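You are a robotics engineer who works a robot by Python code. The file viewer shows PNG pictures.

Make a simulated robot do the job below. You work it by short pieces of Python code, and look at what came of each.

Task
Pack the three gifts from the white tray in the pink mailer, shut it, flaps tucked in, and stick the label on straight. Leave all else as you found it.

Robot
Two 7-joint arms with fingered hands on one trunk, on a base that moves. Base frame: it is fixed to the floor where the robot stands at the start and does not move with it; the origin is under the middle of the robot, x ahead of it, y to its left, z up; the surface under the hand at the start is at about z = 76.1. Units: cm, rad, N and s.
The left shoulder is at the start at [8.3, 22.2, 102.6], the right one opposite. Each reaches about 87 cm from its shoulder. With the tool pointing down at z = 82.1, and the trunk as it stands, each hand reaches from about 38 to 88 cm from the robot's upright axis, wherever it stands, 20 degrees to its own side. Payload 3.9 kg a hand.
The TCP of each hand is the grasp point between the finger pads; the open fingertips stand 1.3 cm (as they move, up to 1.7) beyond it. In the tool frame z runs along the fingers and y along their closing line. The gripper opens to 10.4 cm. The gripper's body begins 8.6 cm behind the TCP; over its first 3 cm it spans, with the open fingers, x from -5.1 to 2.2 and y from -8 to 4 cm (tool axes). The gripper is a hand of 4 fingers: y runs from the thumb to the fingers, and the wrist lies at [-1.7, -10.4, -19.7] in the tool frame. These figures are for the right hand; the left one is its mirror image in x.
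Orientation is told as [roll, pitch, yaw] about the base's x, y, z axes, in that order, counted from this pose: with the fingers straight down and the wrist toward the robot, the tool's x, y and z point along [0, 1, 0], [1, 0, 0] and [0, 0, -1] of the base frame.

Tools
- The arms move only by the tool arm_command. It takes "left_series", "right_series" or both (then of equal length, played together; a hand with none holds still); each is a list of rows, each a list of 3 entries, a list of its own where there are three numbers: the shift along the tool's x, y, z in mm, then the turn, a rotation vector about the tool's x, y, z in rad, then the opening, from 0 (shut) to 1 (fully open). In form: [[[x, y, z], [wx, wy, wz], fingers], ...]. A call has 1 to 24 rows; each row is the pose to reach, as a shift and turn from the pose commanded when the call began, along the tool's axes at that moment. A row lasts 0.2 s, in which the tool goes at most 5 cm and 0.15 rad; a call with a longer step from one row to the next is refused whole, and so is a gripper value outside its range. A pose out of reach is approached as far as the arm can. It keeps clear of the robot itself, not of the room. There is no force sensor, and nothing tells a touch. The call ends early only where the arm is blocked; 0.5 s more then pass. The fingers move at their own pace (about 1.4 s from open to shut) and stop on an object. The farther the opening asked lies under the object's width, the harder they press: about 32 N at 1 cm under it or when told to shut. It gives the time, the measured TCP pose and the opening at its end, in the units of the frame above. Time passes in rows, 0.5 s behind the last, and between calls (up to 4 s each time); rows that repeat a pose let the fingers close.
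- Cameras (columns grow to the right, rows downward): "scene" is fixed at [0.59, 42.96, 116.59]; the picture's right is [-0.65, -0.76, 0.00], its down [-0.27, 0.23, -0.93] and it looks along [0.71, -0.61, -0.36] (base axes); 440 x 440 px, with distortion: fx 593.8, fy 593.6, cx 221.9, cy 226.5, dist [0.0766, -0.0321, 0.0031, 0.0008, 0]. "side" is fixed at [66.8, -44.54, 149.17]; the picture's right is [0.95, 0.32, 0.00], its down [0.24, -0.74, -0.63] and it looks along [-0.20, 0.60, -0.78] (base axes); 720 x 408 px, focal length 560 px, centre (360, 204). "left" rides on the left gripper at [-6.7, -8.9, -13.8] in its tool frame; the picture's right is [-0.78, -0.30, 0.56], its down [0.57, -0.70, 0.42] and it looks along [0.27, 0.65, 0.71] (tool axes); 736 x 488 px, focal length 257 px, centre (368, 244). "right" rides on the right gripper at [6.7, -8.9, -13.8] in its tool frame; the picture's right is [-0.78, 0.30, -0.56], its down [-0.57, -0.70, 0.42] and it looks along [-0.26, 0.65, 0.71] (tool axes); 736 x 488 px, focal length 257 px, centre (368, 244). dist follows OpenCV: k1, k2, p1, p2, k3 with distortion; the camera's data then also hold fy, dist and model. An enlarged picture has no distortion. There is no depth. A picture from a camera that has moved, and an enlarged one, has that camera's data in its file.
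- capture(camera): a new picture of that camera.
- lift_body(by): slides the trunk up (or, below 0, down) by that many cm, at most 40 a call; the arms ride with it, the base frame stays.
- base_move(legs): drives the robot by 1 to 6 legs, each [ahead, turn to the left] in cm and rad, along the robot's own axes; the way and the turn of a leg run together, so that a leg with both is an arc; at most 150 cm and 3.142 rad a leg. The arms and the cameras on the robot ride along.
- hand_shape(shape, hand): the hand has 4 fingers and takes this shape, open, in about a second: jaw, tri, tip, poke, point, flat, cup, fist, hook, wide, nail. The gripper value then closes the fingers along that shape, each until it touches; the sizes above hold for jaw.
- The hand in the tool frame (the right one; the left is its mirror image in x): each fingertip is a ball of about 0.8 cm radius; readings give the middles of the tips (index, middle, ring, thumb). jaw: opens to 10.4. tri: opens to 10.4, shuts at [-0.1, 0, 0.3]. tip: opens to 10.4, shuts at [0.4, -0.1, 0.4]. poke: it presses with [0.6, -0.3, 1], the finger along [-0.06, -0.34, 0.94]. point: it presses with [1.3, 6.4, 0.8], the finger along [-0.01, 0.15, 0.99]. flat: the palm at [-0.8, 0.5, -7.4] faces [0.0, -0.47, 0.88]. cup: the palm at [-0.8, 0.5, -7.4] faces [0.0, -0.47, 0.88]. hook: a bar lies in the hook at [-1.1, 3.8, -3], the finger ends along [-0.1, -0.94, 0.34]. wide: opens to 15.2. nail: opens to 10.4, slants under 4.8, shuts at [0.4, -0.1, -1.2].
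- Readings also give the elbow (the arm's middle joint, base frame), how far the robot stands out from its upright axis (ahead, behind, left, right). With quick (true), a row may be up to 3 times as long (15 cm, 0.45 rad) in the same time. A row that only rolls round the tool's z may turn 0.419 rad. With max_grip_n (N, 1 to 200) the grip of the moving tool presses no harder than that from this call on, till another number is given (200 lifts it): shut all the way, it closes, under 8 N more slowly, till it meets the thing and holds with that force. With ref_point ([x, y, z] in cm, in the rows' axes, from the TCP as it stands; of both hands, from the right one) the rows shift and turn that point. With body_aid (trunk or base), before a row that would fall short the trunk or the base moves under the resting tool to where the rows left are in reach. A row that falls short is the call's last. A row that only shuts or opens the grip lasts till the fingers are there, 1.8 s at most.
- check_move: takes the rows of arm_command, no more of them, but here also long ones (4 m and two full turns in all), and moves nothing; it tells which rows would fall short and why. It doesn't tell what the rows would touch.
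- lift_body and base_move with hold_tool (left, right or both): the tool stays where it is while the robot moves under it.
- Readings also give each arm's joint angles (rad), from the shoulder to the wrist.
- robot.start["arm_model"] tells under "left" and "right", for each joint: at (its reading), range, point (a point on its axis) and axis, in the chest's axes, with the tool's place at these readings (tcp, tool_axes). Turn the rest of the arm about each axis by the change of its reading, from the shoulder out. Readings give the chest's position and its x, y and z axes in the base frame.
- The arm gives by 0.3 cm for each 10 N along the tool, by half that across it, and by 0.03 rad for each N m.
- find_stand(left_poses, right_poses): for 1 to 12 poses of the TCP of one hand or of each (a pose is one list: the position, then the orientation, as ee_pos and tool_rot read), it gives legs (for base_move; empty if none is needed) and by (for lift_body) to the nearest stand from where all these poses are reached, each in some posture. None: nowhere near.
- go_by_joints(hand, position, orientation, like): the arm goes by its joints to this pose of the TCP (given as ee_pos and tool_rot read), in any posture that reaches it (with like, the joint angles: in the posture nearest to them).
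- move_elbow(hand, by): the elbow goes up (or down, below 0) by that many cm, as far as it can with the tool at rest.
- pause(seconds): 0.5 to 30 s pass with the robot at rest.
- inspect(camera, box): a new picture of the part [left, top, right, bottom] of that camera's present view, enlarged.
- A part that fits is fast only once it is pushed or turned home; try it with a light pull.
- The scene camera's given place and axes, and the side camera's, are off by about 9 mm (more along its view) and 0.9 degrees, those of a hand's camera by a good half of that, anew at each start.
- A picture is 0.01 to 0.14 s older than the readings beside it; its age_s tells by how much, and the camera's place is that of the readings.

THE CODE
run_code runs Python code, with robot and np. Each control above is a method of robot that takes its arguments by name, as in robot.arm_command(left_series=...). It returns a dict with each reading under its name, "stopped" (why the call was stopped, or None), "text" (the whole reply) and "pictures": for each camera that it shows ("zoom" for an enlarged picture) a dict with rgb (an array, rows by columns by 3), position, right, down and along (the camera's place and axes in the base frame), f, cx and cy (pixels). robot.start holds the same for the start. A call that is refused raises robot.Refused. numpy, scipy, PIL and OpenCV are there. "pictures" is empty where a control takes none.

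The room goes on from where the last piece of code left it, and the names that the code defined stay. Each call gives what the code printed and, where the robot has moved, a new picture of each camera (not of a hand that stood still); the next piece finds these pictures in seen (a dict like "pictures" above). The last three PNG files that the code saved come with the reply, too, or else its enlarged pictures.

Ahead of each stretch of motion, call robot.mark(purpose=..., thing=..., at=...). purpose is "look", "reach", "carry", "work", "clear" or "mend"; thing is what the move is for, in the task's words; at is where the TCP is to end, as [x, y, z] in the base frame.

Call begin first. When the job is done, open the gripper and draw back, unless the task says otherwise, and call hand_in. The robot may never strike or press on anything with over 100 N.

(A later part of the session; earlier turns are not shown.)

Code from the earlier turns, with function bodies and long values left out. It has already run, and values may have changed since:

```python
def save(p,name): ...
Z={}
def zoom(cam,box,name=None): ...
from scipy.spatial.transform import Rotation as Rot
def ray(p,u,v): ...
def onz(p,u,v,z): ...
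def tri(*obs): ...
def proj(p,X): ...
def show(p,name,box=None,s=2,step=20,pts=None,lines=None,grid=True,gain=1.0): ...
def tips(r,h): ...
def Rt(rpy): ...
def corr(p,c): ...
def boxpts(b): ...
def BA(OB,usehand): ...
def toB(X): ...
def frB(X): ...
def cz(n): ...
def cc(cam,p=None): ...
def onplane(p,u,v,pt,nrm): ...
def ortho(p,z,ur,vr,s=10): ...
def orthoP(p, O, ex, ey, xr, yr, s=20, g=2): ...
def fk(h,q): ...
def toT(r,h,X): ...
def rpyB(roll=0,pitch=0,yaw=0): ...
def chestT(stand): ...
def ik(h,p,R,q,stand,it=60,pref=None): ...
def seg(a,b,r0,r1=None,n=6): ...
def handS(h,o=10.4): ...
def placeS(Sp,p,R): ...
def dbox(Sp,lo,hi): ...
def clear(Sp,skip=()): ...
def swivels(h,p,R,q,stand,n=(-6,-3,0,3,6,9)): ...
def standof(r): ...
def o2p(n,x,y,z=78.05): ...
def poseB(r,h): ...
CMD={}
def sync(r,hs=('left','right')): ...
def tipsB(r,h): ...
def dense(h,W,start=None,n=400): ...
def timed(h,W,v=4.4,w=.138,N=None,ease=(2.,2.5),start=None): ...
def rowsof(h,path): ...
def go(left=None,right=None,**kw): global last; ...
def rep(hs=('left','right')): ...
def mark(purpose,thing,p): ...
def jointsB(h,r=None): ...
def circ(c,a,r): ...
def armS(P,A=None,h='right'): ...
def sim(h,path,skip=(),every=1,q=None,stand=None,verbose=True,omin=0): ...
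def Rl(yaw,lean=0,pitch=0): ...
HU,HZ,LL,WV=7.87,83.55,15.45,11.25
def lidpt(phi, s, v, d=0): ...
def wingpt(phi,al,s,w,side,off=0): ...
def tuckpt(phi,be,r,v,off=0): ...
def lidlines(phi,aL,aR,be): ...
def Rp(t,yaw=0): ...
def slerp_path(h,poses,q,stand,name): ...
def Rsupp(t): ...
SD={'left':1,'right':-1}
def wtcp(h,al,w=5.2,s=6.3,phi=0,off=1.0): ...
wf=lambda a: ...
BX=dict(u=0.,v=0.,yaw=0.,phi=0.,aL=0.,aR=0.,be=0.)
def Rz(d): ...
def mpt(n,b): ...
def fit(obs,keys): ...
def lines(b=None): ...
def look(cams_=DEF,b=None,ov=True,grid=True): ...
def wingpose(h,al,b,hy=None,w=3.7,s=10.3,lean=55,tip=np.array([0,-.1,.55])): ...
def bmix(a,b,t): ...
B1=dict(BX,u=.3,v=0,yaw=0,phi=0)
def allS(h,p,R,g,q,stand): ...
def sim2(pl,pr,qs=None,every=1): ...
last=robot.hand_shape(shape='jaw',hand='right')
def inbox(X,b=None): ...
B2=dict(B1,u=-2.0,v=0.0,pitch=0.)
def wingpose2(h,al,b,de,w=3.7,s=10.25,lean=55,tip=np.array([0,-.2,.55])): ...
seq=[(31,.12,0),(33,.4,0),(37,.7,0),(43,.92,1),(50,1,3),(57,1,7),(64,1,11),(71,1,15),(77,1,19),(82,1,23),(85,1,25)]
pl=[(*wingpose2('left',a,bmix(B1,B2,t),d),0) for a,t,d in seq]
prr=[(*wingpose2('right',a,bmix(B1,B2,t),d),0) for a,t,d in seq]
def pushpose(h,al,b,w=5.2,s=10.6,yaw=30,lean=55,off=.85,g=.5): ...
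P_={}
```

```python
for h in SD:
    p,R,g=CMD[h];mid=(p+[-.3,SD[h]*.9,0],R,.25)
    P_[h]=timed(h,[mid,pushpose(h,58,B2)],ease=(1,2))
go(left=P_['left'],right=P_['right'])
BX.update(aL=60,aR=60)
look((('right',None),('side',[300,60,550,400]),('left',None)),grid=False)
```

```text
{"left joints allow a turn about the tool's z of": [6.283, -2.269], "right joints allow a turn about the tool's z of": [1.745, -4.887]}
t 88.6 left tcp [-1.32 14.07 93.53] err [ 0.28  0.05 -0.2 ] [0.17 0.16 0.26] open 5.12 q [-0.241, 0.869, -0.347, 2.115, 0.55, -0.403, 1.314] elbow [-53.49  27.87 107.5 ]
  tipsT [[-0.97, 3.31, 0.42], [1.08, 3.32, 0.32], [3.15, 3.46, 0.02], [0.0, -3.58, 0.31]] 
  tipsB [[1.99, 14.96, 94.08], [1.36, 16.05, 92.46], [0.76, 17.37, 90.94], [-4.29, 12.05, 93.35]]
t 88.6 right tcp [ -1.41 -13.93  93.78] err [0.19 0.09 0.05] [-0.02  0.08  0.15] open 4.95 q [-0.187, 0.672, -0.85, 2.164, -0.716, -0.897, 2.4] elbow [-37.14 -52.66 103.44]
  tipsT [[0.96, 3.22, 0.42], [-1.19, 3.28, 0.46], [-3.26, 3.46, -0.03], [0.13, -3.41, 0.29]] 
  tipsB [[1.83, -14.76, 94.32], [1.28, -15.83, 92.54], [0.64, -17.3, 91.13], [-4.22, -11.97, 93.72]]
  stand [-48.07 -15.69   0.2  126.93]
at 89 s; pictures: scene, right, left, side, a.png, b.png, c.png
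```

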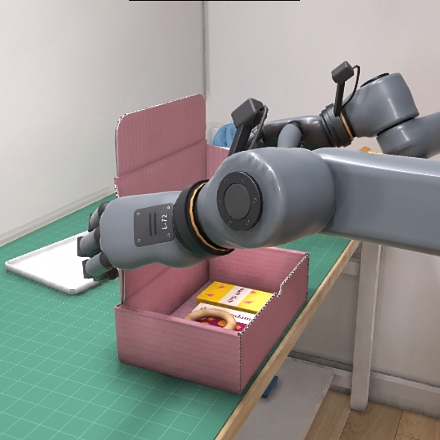

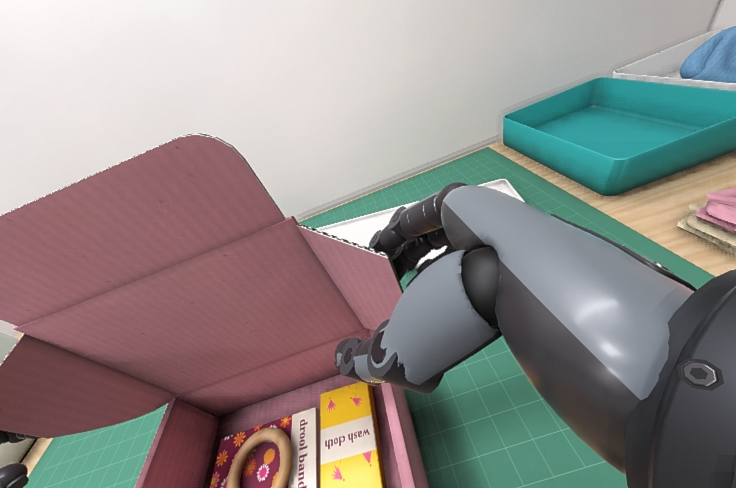

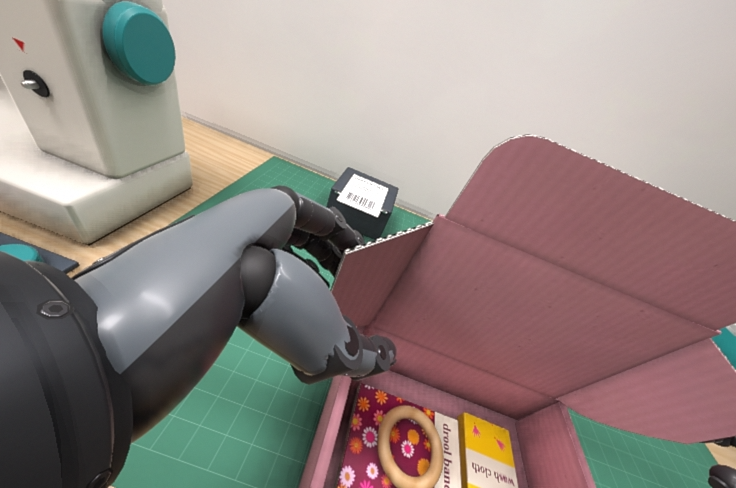

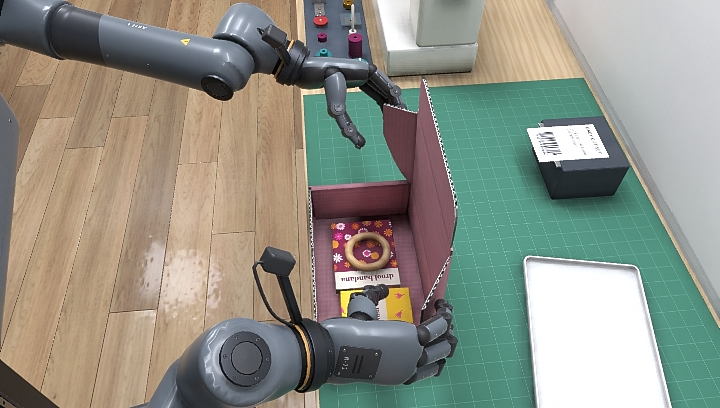

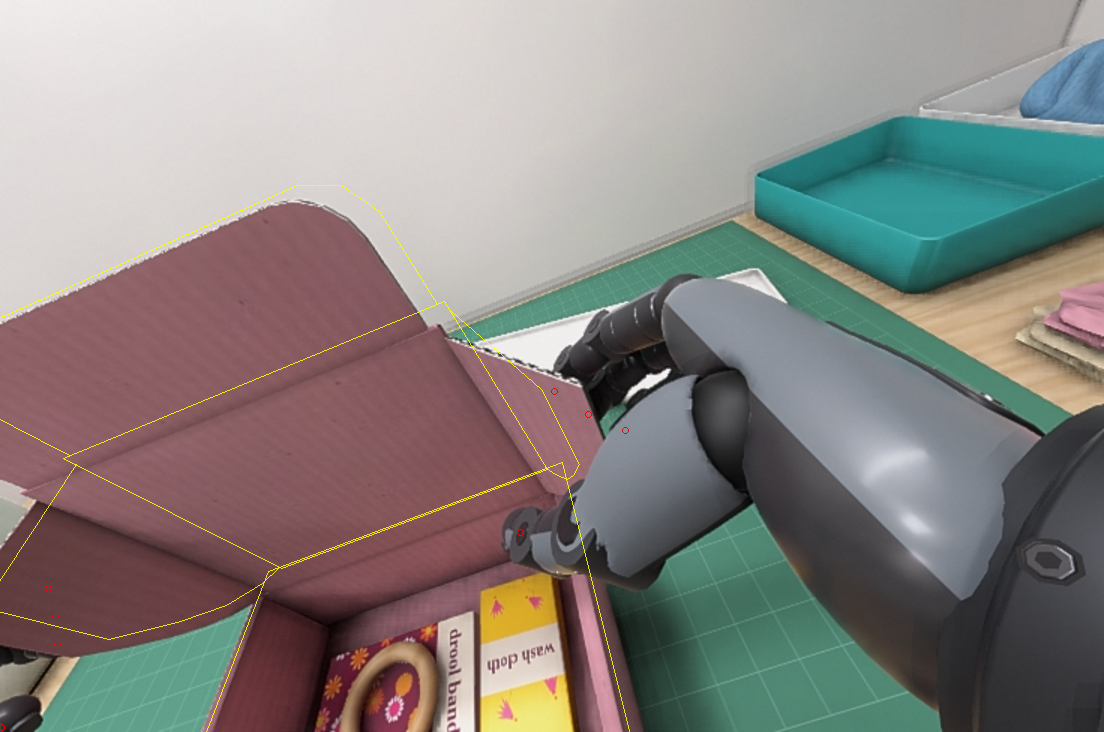

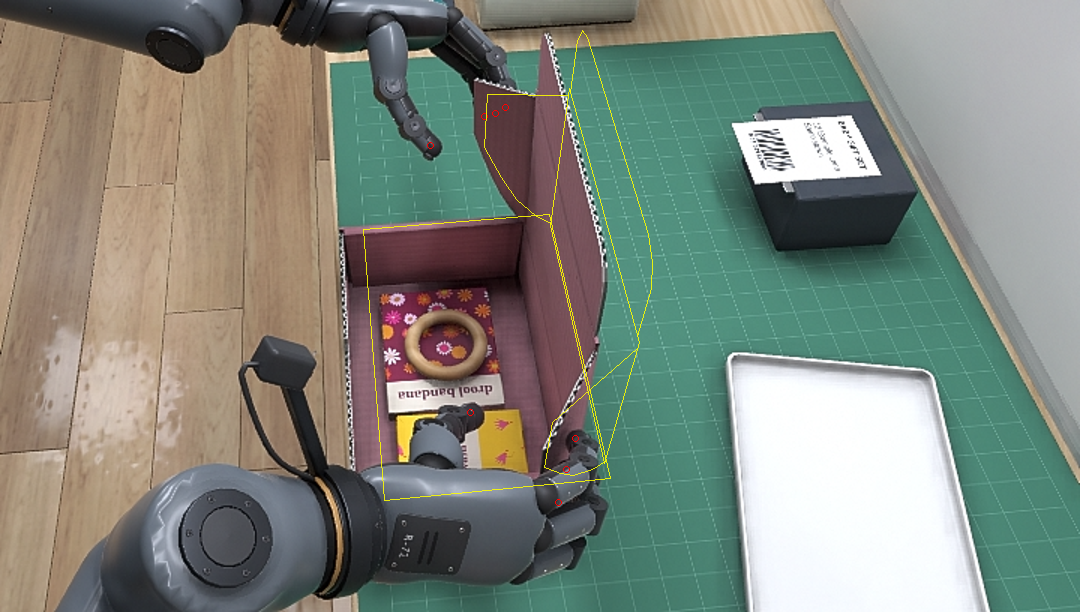

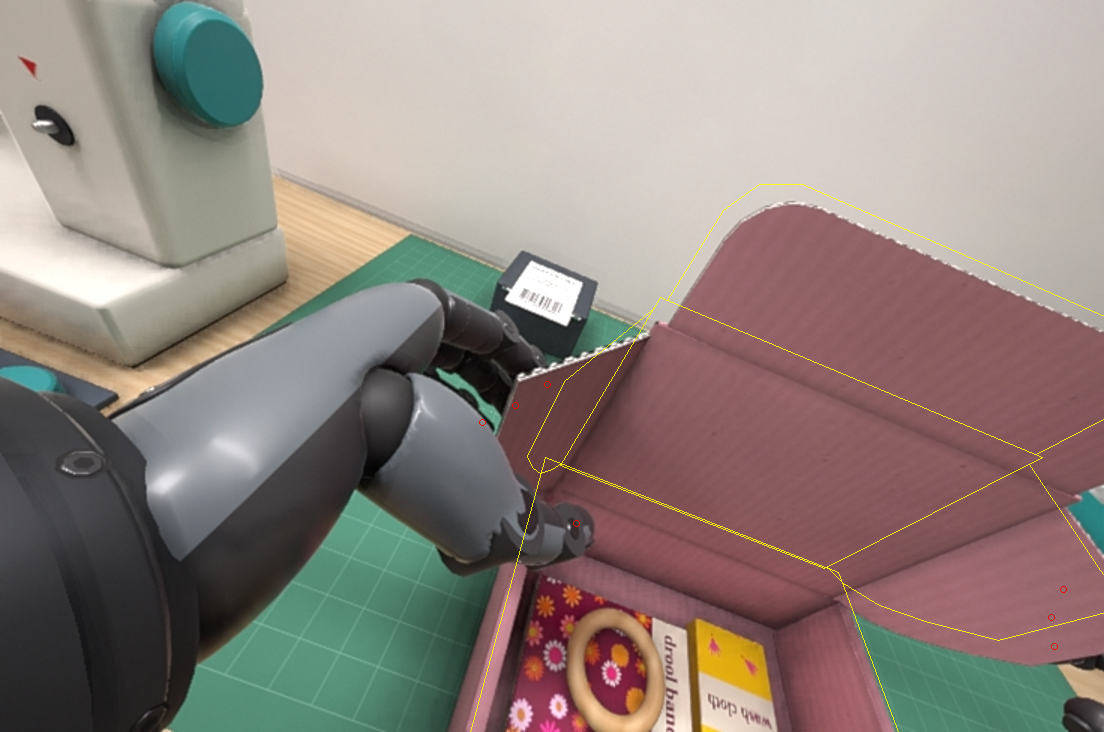

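```python
ps=Z['Lside'];pr_r=Z['Lright'];pl_=Z['Lleft'];sc=cc('scene')
obs=[(ps,n,u/1.5,v/1.5) for n,u,v in[('FLt',339,229),('BLt',523,217),('WL',476,80),('HL',535,96),('CR',598,342),('WR',545,450)]]
obs+=[(sc,'FLb',240,394),(sc,'FLt',240,334),(sc,'BLb',119,361),(sc,'BLt',114,307),(sc,'FRt',309,253),(sc,'FRb',307,298)]
obs+=[(pr_r,'WR',583/1.5,386/1.5),(pr_r,'CR',439/1.5,325/1.5),(pl_,'WL',518/1.5,377/1.5),(pl_,'CL',657/1.5,322/1.5)]
fit(obs,['u','v','yaw','phi','aL','aR','pitch'])
def inwing(h):
    t=tipsB(last,h);al=BX['aL' if h=='left' else 'aR'];O=inbox(wingpt(BX['phi'],al,0,0,SD[h]));ew=inbox(wingpt(BX['phi'],al,0,1,SD[h]))-O;es=inbox(wingpt(BX['phi'],al,1,0,SD[h]))-O;en=inbox(wingpt(BX['phi'],al,0,0,SD[h],1))-O
    print(h,'w,s,n',((t-O)@np.array([ew,es,en]).T).round(2).tolist(),'normal in tool',en@poseB(last,h)[1])
inwing('left');inwing('right')
look((('scene',[60,80,340,420]),('side',[300,60,550,400]),('right',[300,170,480,330])),grid=False)
```

```text
{'u': -4.14, 'v': 0.18, 'yaw': -0.09, 'phi': 1.39, 'aL': 37.81, 'aR': 37.14, 'be': 0.0, 'pitch': 0.26} res [-0.01 -0.02  0.21 -0.16 -0.11 -0.08  0.1  -0.04  0.05  0.08  0.04  0.02  0.04 -0.07  0.04  0.11  0.06 -0.03  0.17 -0.04 -0.05 -0.09 -0.03  0.09  0.05  0.08
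  0.01  0.14 -0.07 -0.03  0.06 -0.11]
left w,s,n [[3.77, 10.56, 0.91], [5.04, 8.96, 1.06], [6.46, 7.45, 1.36], [5.31, 9.96, -5.84]] normal in tool [ 0.06  0.99 -0.12]
right w,s,n [[3.96, 10.81, 0.87], [5.17, 9.03, 1.05], [6.74, 7.63, 1.41], [5.4, 10.33, -5.64]] normal in tool [-0.06  0.99 -0.11]
at 89 s; pictures: a.png, b.png, c.png
```

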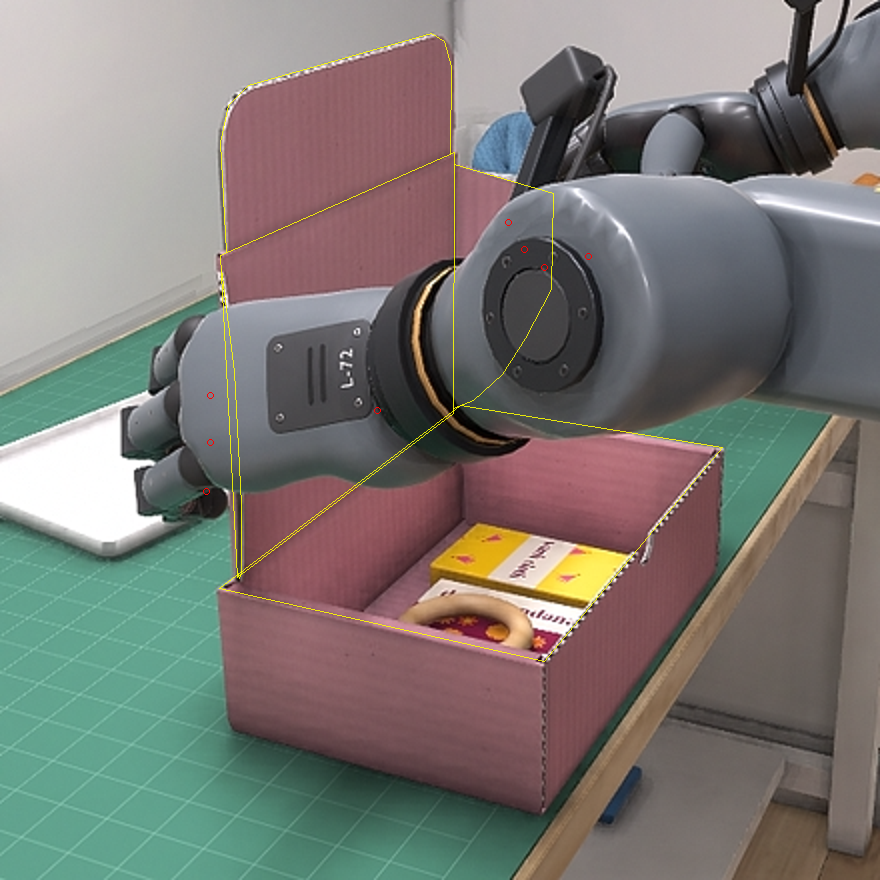

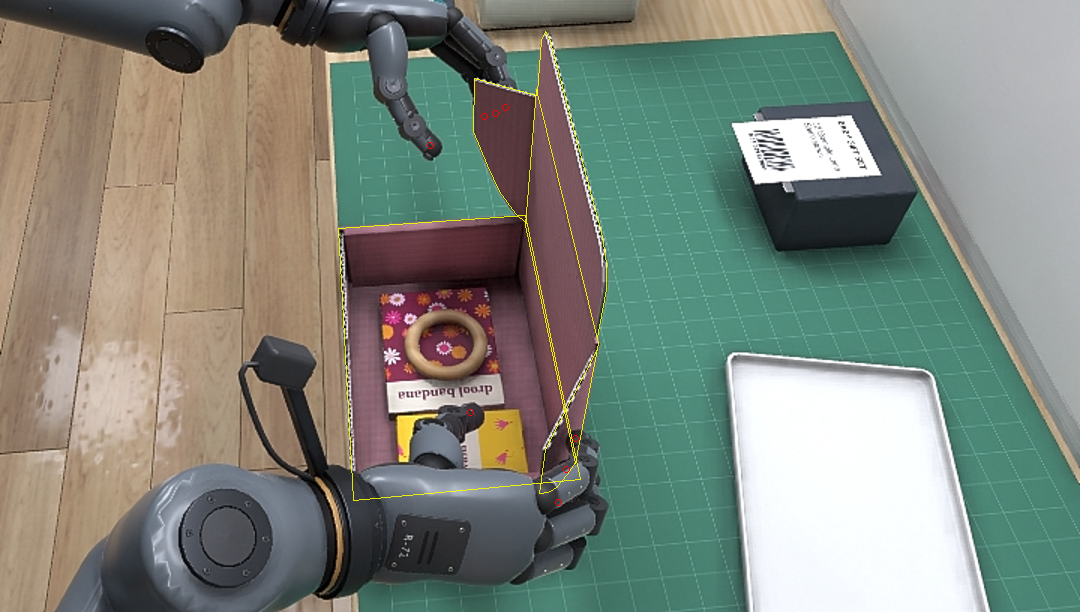

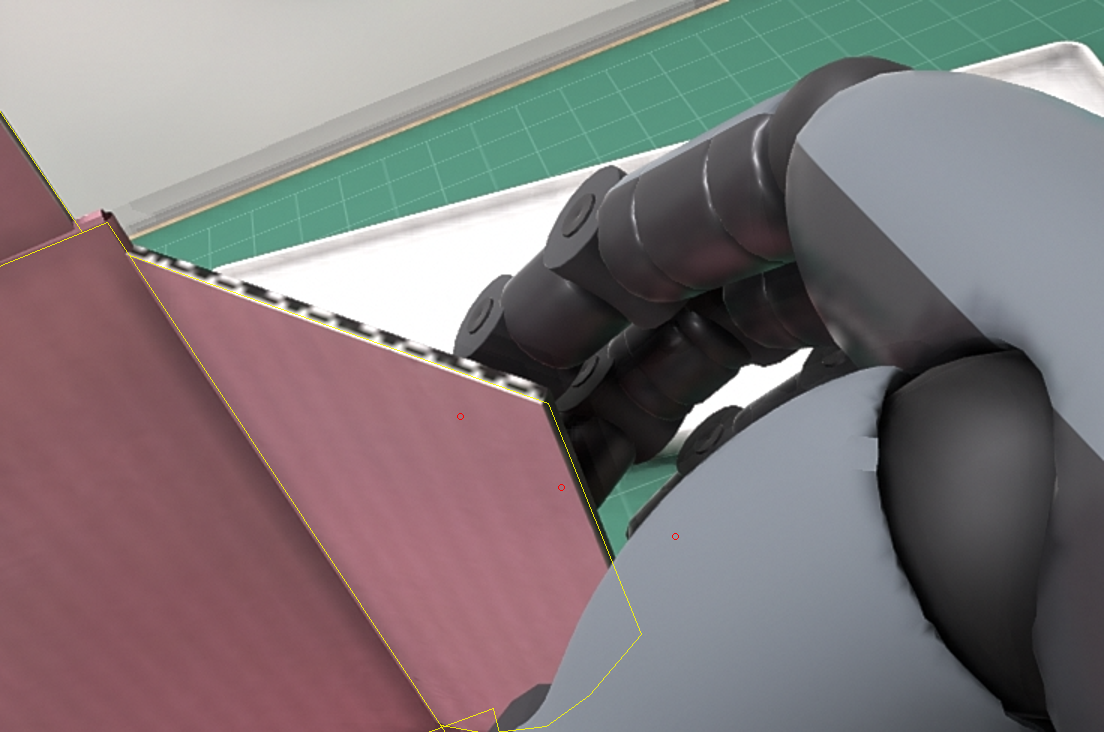

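```python
from scipy.spatial import cKDTree
from matplotlib.path import Path as MP
```

```text
Traceback (most recent call last):
  File "code55", line 3, in <module>
    from matplotlib.path import Path as MP
ModuleNotFoundError: No module named 'matplotlib'
at 89 s; pictures: none, as the robot has not moved
```

```python
from scipy.spatial import cKDTree
def cloud(b,parts=('lid','wl','wr','tuck','walls')):
    o={};g=lambda a,c:np.linspace(a,c,max(2,int((c-a)/.5)+1))
    ph=b['phi']
    o['lid']=[lidpt(ph,s,v) for s in g(0,LL) for v in g(-WV,WV)]
    lo=lambda w:np.interp(w,[0,1.3,3.2,4.7,6.4],[.3,.6,1.9,3.9,6.7])
    for k,sd,a in(('wl',1,b['aL']),('wr',-1,b['aR'])): o[k]=[wingpt(ph,a,s,w,sd) for w in g(0,6.4) for s in g(lo(w),14.8-.36*w)]
    o['tuck']=[tuckpt(ph,b['be'],r,v) for r in g(0,6.8) for hv in[np.interp(r,[0,4.8,6.2,6.8],[10.85,10.85,10.1,8.6])] for v in g(-hv,hv)]
    o['walls']=[[u,v,z] for z in g(76.2,83.45) for u,v in [(u,v) for u in(-7.87,7.87) for v in g(-12.3,12.3)]+[(u,v) for u in g(-7.9,7.9) for v in(-12.35,-11.5,11.5,12.35)]]
    return {k:cKDTree(inbox(np.array(o[k]),b)) for k in parts}
def gaps(Sp,cl): return {k:round(float((t.query(Sp[:,:3])[0]-Sp[:,3]-.15).min()),1) for k,t in cl.items()}
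def simc(h,path,bs=None,q=None,every=1):
    stand=standof(last);q=np.array(last[h+'_joint angles']) if q is None else q;cl=cloud(BX) if bs is None else None
    for k,c in enumerate(path):
        q,e,P,Sa,Sh=allS(h,*c,q,stand)
        if k%every==0 or k==len(path)-1:
            cc_=cl or cloud(bs[k]);print(k,c[0],'g%.2f e%.1f'%(c[2],e),q,'elb',P[3].round(0),gaps(Sh,cc_),'arm',min(gaps(Sa,cc_).values()),'zmin %.1f'%(np.vstack([Sa,Sh])[:,2]-np.vstack([Sa,Sh])[:,3]).min())
    return q
BX.update(pitch=0.,phi=.5);B3=dict(BX)
def tuckpose(be,b,de,r=5.2,v=1.,tip=np.array([0,-.2,.55])):
    R=Rz(b['yaw'])@Rp(be+b['phi']-de);return inbox(tuckpt(b['phi'],be,r,v),b)-R@tip,R
def preW(h,b,al=33,w=4.9): return (*wingpose2(h,al,b,0,w=w,s=10.6),.5)
t0=tuckpose(0,B3,0)
WL=[(preW('left',B3)[0]+[0,.5,.5],CMD['left'][1],.5),(np.array([1.5,16,103]),Rl(18,-33),.5),(np.array([3.6,6,109.5]),Rl(3,-7),.45),(t0[0]+[0,0,3],t0[1],.42),(*t0,.42)]
pl=timed('left',WL);q=simc('left',pl,every=1)
prr=timed('right',[preW('right',B3)],N=4);simc('right',prr)
seq=[(be,dict(B3,phi=.5+3.5*min(1,be/40),be=be),np.interp(be,[0,35,108],[0,0,28])) for be in [2,7,14,22,30,38,47,56,65,74,83,92,100,105,108]]
pf=[(*tuckpose(be,b,de),0) for be,b,de in seq]
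simc('left',pf,[s[1] for s in seq],q,every=3)
sim2(pf,[prr[-1]]*len(pf),every=4)
```

```text
0 [-0.92 14.72 93.95] g0.50 e0.0 [-0.22  0.9  -0.34  2.11  0.59 -0.39  1.31] elb [-53.  29. 108.] {'lid': 3.5, 'wl': 0.7, 'wr': 24.0, 'tuck': 5.6, 'walls': 8.6} arm 16.8 zmin 90.4
1 [ 0.95 16.52 95.12] g0.50 e0.0 [-0.15  0.97 -0.35  2.07  0.68 -0.39  1.31] elb [-51.  30. 110.] {'lid': 5.1, 'wl': 1.1, 'wr': 25.2, 'tuck': 6.3, 'walls': 10.6} arm 16.1 zmin 91.6
2 [ 1.23 16.42 98.05] g0.50 e0.0 [-0.08  1.09 -0.35  2.13  0.74 -0.49  1.32] elb [-50.  32. 112.] {'lid': 4.8, 'wl': 1.6, 'wr': 25.3, 'tuck': 5.2, 'walls': 13.2} arm 17.4 zmin 94.8
3 [  1.31  16.29 100.1 ] g0.50 e0.0 [ 0.    1.2  -0.36  2.18  0.81 -0.58  1.3 ] elb [-48.  34. 115.] {'lid': 4.7, 'wl': 3.1, 'wr': 25.4, 'tuck': 4.9, 'walls': 15.2} arm 18.9 zmin 97.1
4 [  1.4   16.13 101.99] g0.50 e0.0 [ 0.1   1.28 -0.39  2.21  0.89 -0.68  1.25] elb [-46.  35. 118.] {'lid': 5.1, 'wl': 4.6, 'wr': 25.6, 'tuck': 4.5, 'walls': 17.1} arm 19.5 zmin 99.2
5 [  1.66  15.69 103.93] g0.50 e0.0 [ 0.23  1.33 -0.43  2.23  0.95 -0.79  1.2 ] elb [-45.  36. 120.] {'lid': 5.8, 'wl': 6.3, 'wr': 25.7, 'tuck': 4.0, 'walls': 19.1} arm 19.7 zmin 101.4
6 [  2.18  14.06 105.96] g0.49 e0.0 [ 0.38  1.32 -0.5   2.25  0.97 -0.93  1.16] elb [-42.  36. 121.] {'lid': 6.7, 'wl': 7.2, 'wr': 24.7, 'tuck': 3.1, 'walls': 20.8} arm 19.8 zmin 103.8
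7 [  2.8   11.54 107.8 ] g0.48 e0.0 [ 0.55  1.26 -0.59  2.26  0.96 -1.09  1.13] elb [-38.  35. 121.] {'lid': 7.6, 'wl': 8.2, 'wr': 23.1, 'tuck': 2.8, 'walls': 22.6} arm 20.0 zmin 106.0
8 [  3.35   8.44 109.13] g0.46 e0.0 [ 0.71  1.17 -0.69  2.25  0.92 -1.24  1.12] elb [-35.  34. 121.] {'lid': 8.9, 'wl': 9.5, 'wr': 20.8, 'tuck': 3.1, 'walls': 24.2} arm 20.3 zmin 107.6
9 [  3.65   4.87 109.38] g0.44 e0.0 [ 0.84  1.07 -0.81  2.24  0.85 -1.37  1.12] elb [-31.  32. 120.] {'lid': 9.4, 'wl': 10.6, 'wr': 17.8, 'tuck': 3.4, 'walls': 24.7} arm 20.4 zmin 108.1
10 [  3.75   1.22 107.94] g0.42 e0.0 [ 0.92  0.95 -0.94  2.22  0.73 -1.45  1.15] elb [-28.  30. 120.] {'lid': 8.1, 'wl': 11.3, 'wr': 14.0, 'tuck': 2.3, 'walls': 23.3} arm 19.1 zmin 106.8
11 [  3.75   1.17 105.55] g0.42 e0.0 [ 0.89  0.94 -0.98  2.21  0.67 -1.41  1.16] elb [-28.  30. 119.] {'lid': 5.8, 'wl': 9.6, 'wr': 12.6, 'tuck': 1.6, 'walls': 21.0} arm 17.2 zmin 104.4
12 [  3.75   1.17 104.75] g0.42 e0.0 [ 0.88  0.94 -0.99  2.2   0.65 -1.4   1.16] elb [-28.  30. 118.] {'lid': 5.1, 'wl': 9.0, 'wr': 12.2, 'tuck': 1.6, 'walls': 20.2} arm 16.6 zmin 103.6
0 [ -1.26 -14.25  93.83] g0.50 e0.0 [-0.19  0.67 -0.84  2.17 -0.72 -0.9   2.4 ] elb [-37. -53. 103.] {'lid': 3.4, 'wl': 23.9, 'wr': 0.3, 'tuck': 5.6, 'walls': 8.4} arm 16.5 zmin 90.3
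1 [ -0.23 -14.94  94.13] g0.50 e0.0 [-0.18  0.67 -0.82  2.17 -0.69 -0.92  2.4 ] elb [-37. -53. 103.] {'lid': 4.0, 'wl': 24.2, 'wr': 1.6, 'tuck': 5.9, 'walls': 9.1} arm 16.4 zmin 90.6
2 [  0.59 -15.49  94.36] g0.50 e0.0 [-0.17  0.67 -0.81  2.17 -0.67 -0.93  2.4 ] elb [-37. -53. 103.] {'lid': 4.6, 'wl': 24.5, 'wr': 1.7, 'tuck': 6.2, 'walls': 9.6} arm 16.2 zmin 90.9
3 [  0.87 -15.67  94.44] g0.50 e0.0 [-0.17  0.67 -0.8   2.16 -0.67 -0.93  2.39] elb [-36. -53. 103.] {'lid': 4.8, 'wl': 24.6, 'wr': 1.4, 'tuck': 6.4, 'walls': 9.8} arm 16.1 zmin 90.9
0 [  3.48   1.17 104.75] g0.00 e0.0 [ 0.85  0.95 -1.    2.23  0.6  -1.38  1.18] elb [-29.  30. 118.] {'lid': 4.5, 'wl': 8.7, 'wr': 12.1, 'tuck': -0.4, 'walls': 20.0} arm 16.6 zmin 103.6
3 [  0.88   1.17 104.3 ] g0.00 e0.0 [ 0.6   1.04 -1.11  2.38 -0.08 -1.21  1.4 ] elb [-35.  32. 115.] {'lid': 4.5, 'wl': 8.7, 'wr': 12.1, 'tuck': -0.4, 'walls': 19.5} arm 16.6 zmin 102.8
6 [ -1.65   1.18 102.76] g0.00 e0.0 [ 0.34  1.05 -1.18  2.26 -0.88 -1.07  1.74] elb [-41.  32. 112.] {'lid': 4.4, 'wl': 8.6, 'wr': 12.0, 'tuck': -0.5, 'walls': 18.4} arm 16.5 zmin 98.6
9 [ -2.83   1.18 100.47] g0.00 e0.0 [ 0.27  0.98 -1.22  2.03 -1.4  -1.12  2.1 ] elb [-42.  31. 110.] {'lid': 4.2, 'wl': 8.4, 'wr': 11.8, 'tuck': -0.7, 'walls': 14.9} arm 12.3 zmin 90.7
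12 [-2.89  1.18 98.01] g0.00 e0.0 [ 0.29  0.85 -1.27  1.73 -1.73 -1.32  2.37] elb [-41.  28. 107.] {'lid': 4.1, 'wl': 8.1, 'wr': 11.6, 'tuck': -1.0, 'walls': 8.4} arm 6.7 zmin 83.4
14 [-2.69  1.18 97.27] g0.00 e0.0 [ 0.3   0.8  -1.27  1.62 -1.81 -1.39  2.43] elb [-40.  27. 106.] {'lid': 4.0, 'wl': 8.0, 'wr': 11.6, 'tuck': -1.1, 'walls': 6.3} arm 5.1 zmin 81.3
0 gap 12.2 [ -6.  -6. 118.] | L e0.0 [ 0.73  0.83 -0.87  2.21  0.53 -1.47  1.07] [-29.  29. 114.] | R e0.0 [-0.17  0.67 -0.8   2.16 -0.67 -0.93  2.39] [-36. -53. 103.]
4 gap 8.5 [-15.  -6. 111.] | L e0.0 [ 0.35  0.95 -1.01  2.35 -0.41 -1.12  1.36] [-40.  31. 110.] | R e0.0 [-0.17  0.67 -0.8   2.16 -0.67 -0.93  2.39] [-36. -53. 103.]
8 gap 11.0 [-20.  -6. 101.] | L e0.0 [ 0.1   0.93 -1.03  2.11 -1.32 -0.95  1.93] [-46.  30. 108.] | R e0.0 [-0.17  0.67 -0.8   2.16 -0.67 -0.93  2.39] [-36. -53. 103.]
12 gap 12.7 [-19.  -6.  91.] | L e0.0 [ 0.15  0.81 -1.1   1.73 -1.85 -1.2   2.39] [-44.  27. 106.] | R e0.0 [-0.17  0.67 -0.8   2.16 -0.67 -0.93  2.39] [-36. -53. 103.]
14 gap 12.8 [-2.  0. 98.] | L e0.0 [ 0.18  0.76 -1.12  1.63 -1.93 -1.29  2.46] [-43.  26. 105.] | R e0.0 [-0.17  0.67 -0.8   2.16 -0.67 -0.93  2.39] [-36. -53. 103.]
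at 89 s; pictures: none, as the robot has not moved
```

```python
mark('reach','tuck flap of the mailer',t0[0])
go(left=pl,right=prr)
BX.update(aL=35,aR=35)
look((('right',None),('side',[300,40,550,400]),('scene',[60,60,340,420])),grid=False)
```

```text
{"left joints allow a turn about the tool's z of": [4.014, -1.745], "right joints allow a turn about the tool's z of": [1.92, -1.047]}
t 91.7 left tcp [  3.9    1.24 104.72] err [ 0.15  0.08 -0.03] [0.17 0.04 0.15] open 4.35 q [0.862, 0.923, -0.974, 2.194, 0.646, -1.414, 1.147] elbow [-27.99  29.99 117.84]
  tipsT [[-0.91, 2.9, 0.42], [1.06, 3.02, 0.38], [3.23, 2.94, 0.09], [0.04, -3.01, 0.24]] 
  tipsB [[6.8, 0.34, 104.32], [6.92, 2.31, 104.37], [6.83, 4.48, 104.66], [0.89, 1.28, 104.46]]
t 91.7 right tcp [  1.08 -15.58  94.4 ] err [ 0.21  0.09 -0.04] [0.16 0.24 0.03] open 4.95 q [-0.168, 0.665, -0.798, 2.161, -0.661, -0.927, 2.384] elbow [-36.34 -52.6  102.76]
  tipsT [[0.96, 3.22, 0.42], [-1.19, 3.28, 0.46], [-3.26, 3.46, -0.03], [0.13, -3.41, 0.29]] 
  tipsB [[4.27, -16.59, 94.93], [3.65, -17.62, 93.14], [2.93, -19.05, 91.73], [-1.61, -13.46, 94.36]]
  stand [-48.05 -15.76   0.2  126.78]
at 92 s; pictures: scene, right, left, side, a.png, b.png, c.png
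```

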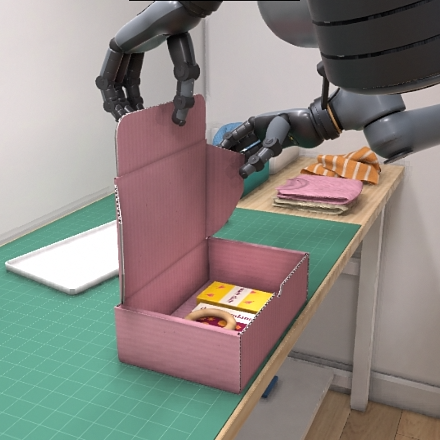

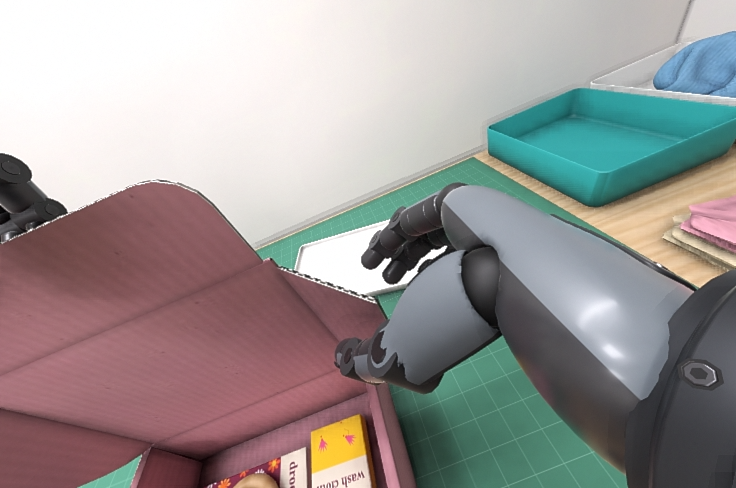

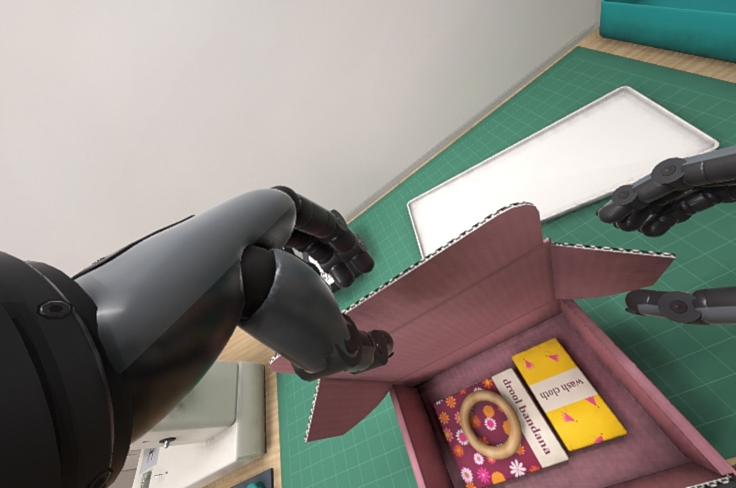

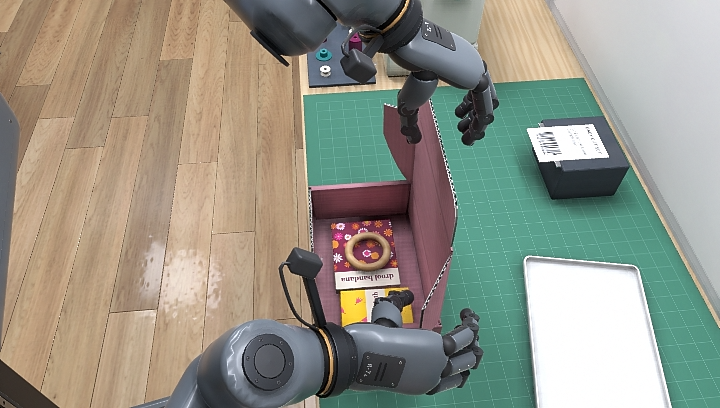

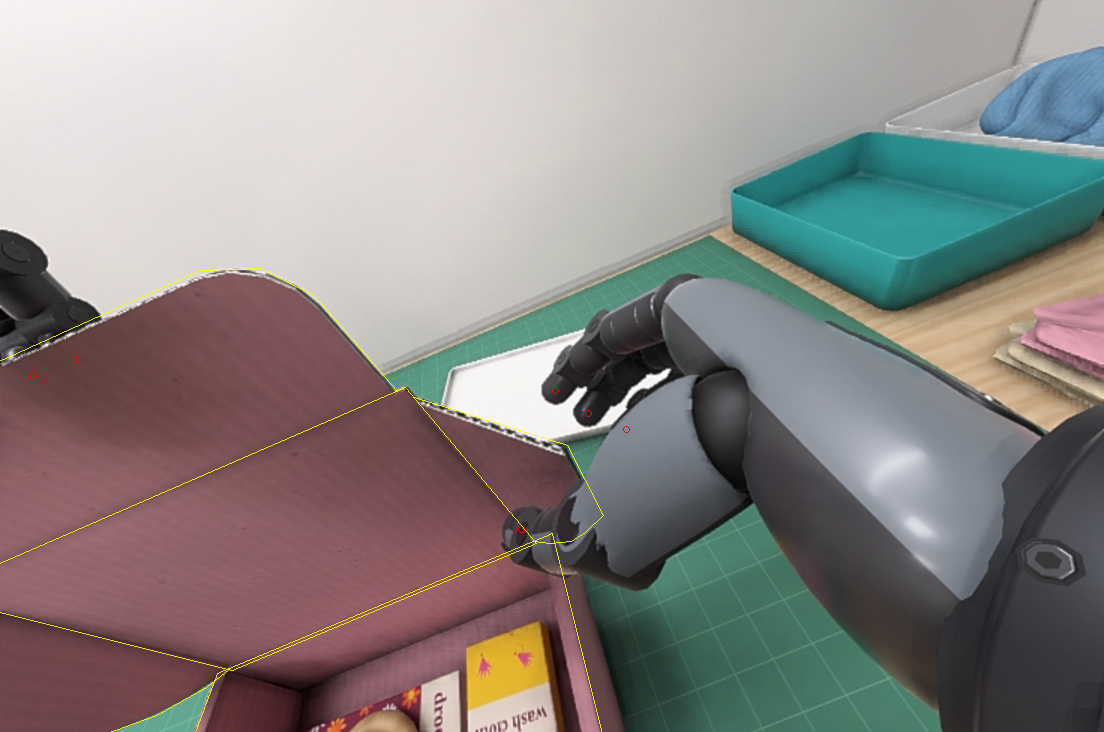

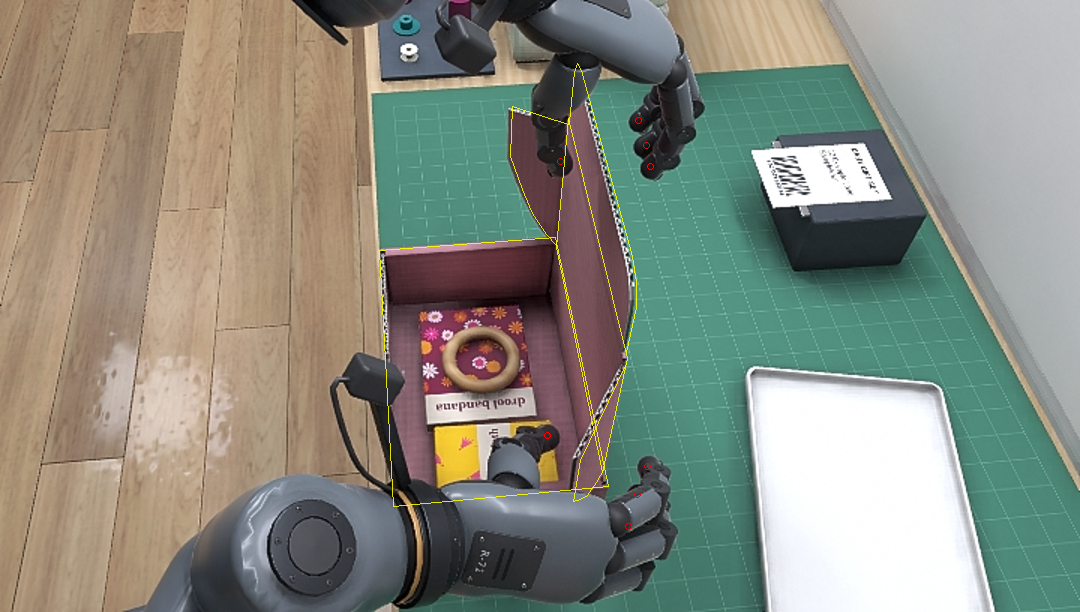

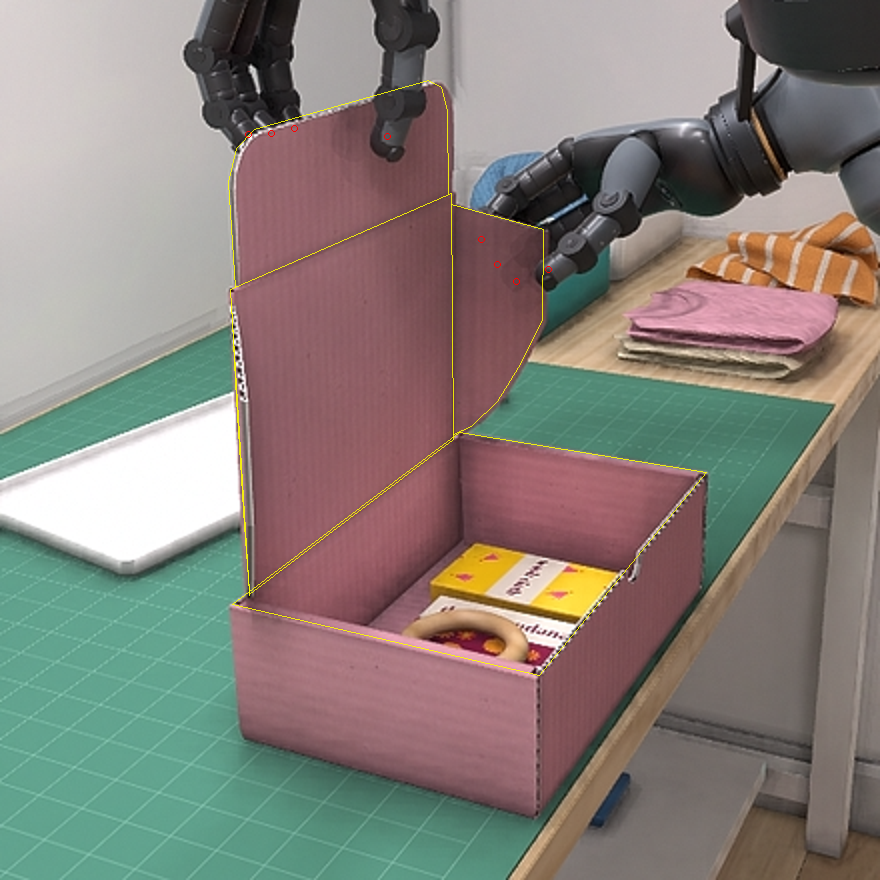

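```python
mark('work','tuck flap of the mailer',pf[-1][0])
go(left=[(*t0,0)]+pf[:7],max_grip_n=22)
BX.update(phi=4,be=47)
look((('right',None),('side',[300,40,550,400]),('scene',[60,60,340,420])),grid=False)
```

```text
Traceback (most recent call last):
  File "code58", line 3, in <module>
    go(left=[(*t0,0)]+pf[:7],max_grip_n=22)
    ~~^^^^^^^^^^^^^^^^^^^^^^^^^^^^^^^^^^^^^
  File "code17", line 49, in go
    r=robot.arm_command(**{h+'_series':rowsof(h,paths[h][i:i+24]) for h in paths},**kw);last=r
Refused: row 5 steps farther than a row can; nothing moved
at 92 s; pictures: scene, side
```

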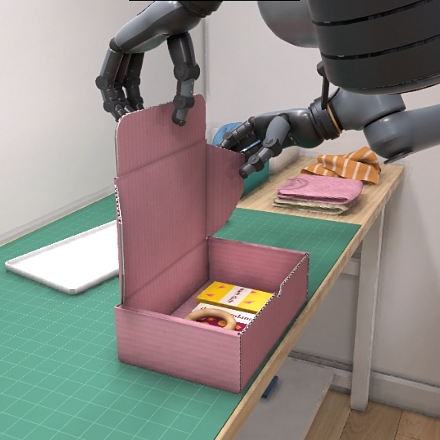

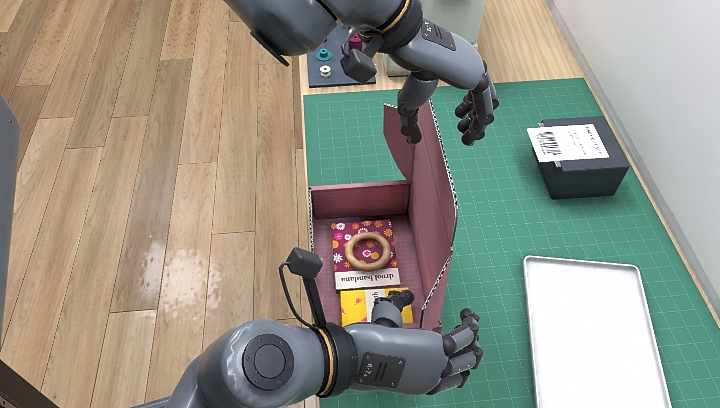

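```python
def tk(be,g=0): return (*tuckpose(be,dict(B3,phi=.5+3.5*min(1,be/40)),np.interp(be,[0,35,108],[0,0,28])),g)
pf=timed('left',[tk(b) for b in range(5,51,5)],start=(*t0,0),w=.125,ease=(2,1.5))
go(left=[(*t0,0)]+pf,max_grip_n=22)
BX.update(phi=4,be=50)
look((('right',None),('side',[300,40,550,400]),('scene',[60,60,340,420])),grid=False)
```

```text
{"left joints allow a turn about the tool's z of": [3.84, -2.094]}
t 95.5 left tcp [ -2.11   1.08 103.36] err [-0.28 -0.09  0.83] [ 0.64 -0.75 -0.15] open 0.0 q [0.318, 1.042, -1.166, 2.258, -0.942, -1.059, 1.754] elbow [-41.17  32.11 111.6 ]
  tipsT [[-0.66, 0.77, 0.46], [1.08, 0.7, 0.47], [3.02, 0.85, 0.06], [0.06, -0.5, 0.09]] 
  tipsB [[-1.26, 0.42, 103.63], [-1.29, 2.16, 103.59], [-1.49, 4.09, 104.0], [-2.37, 1.15, 102.92]]
  stand [-48.35 -15.67   0.2  126.74]
at 95 s; pictures: scene, left, side, a.png, b.png, c.png
```

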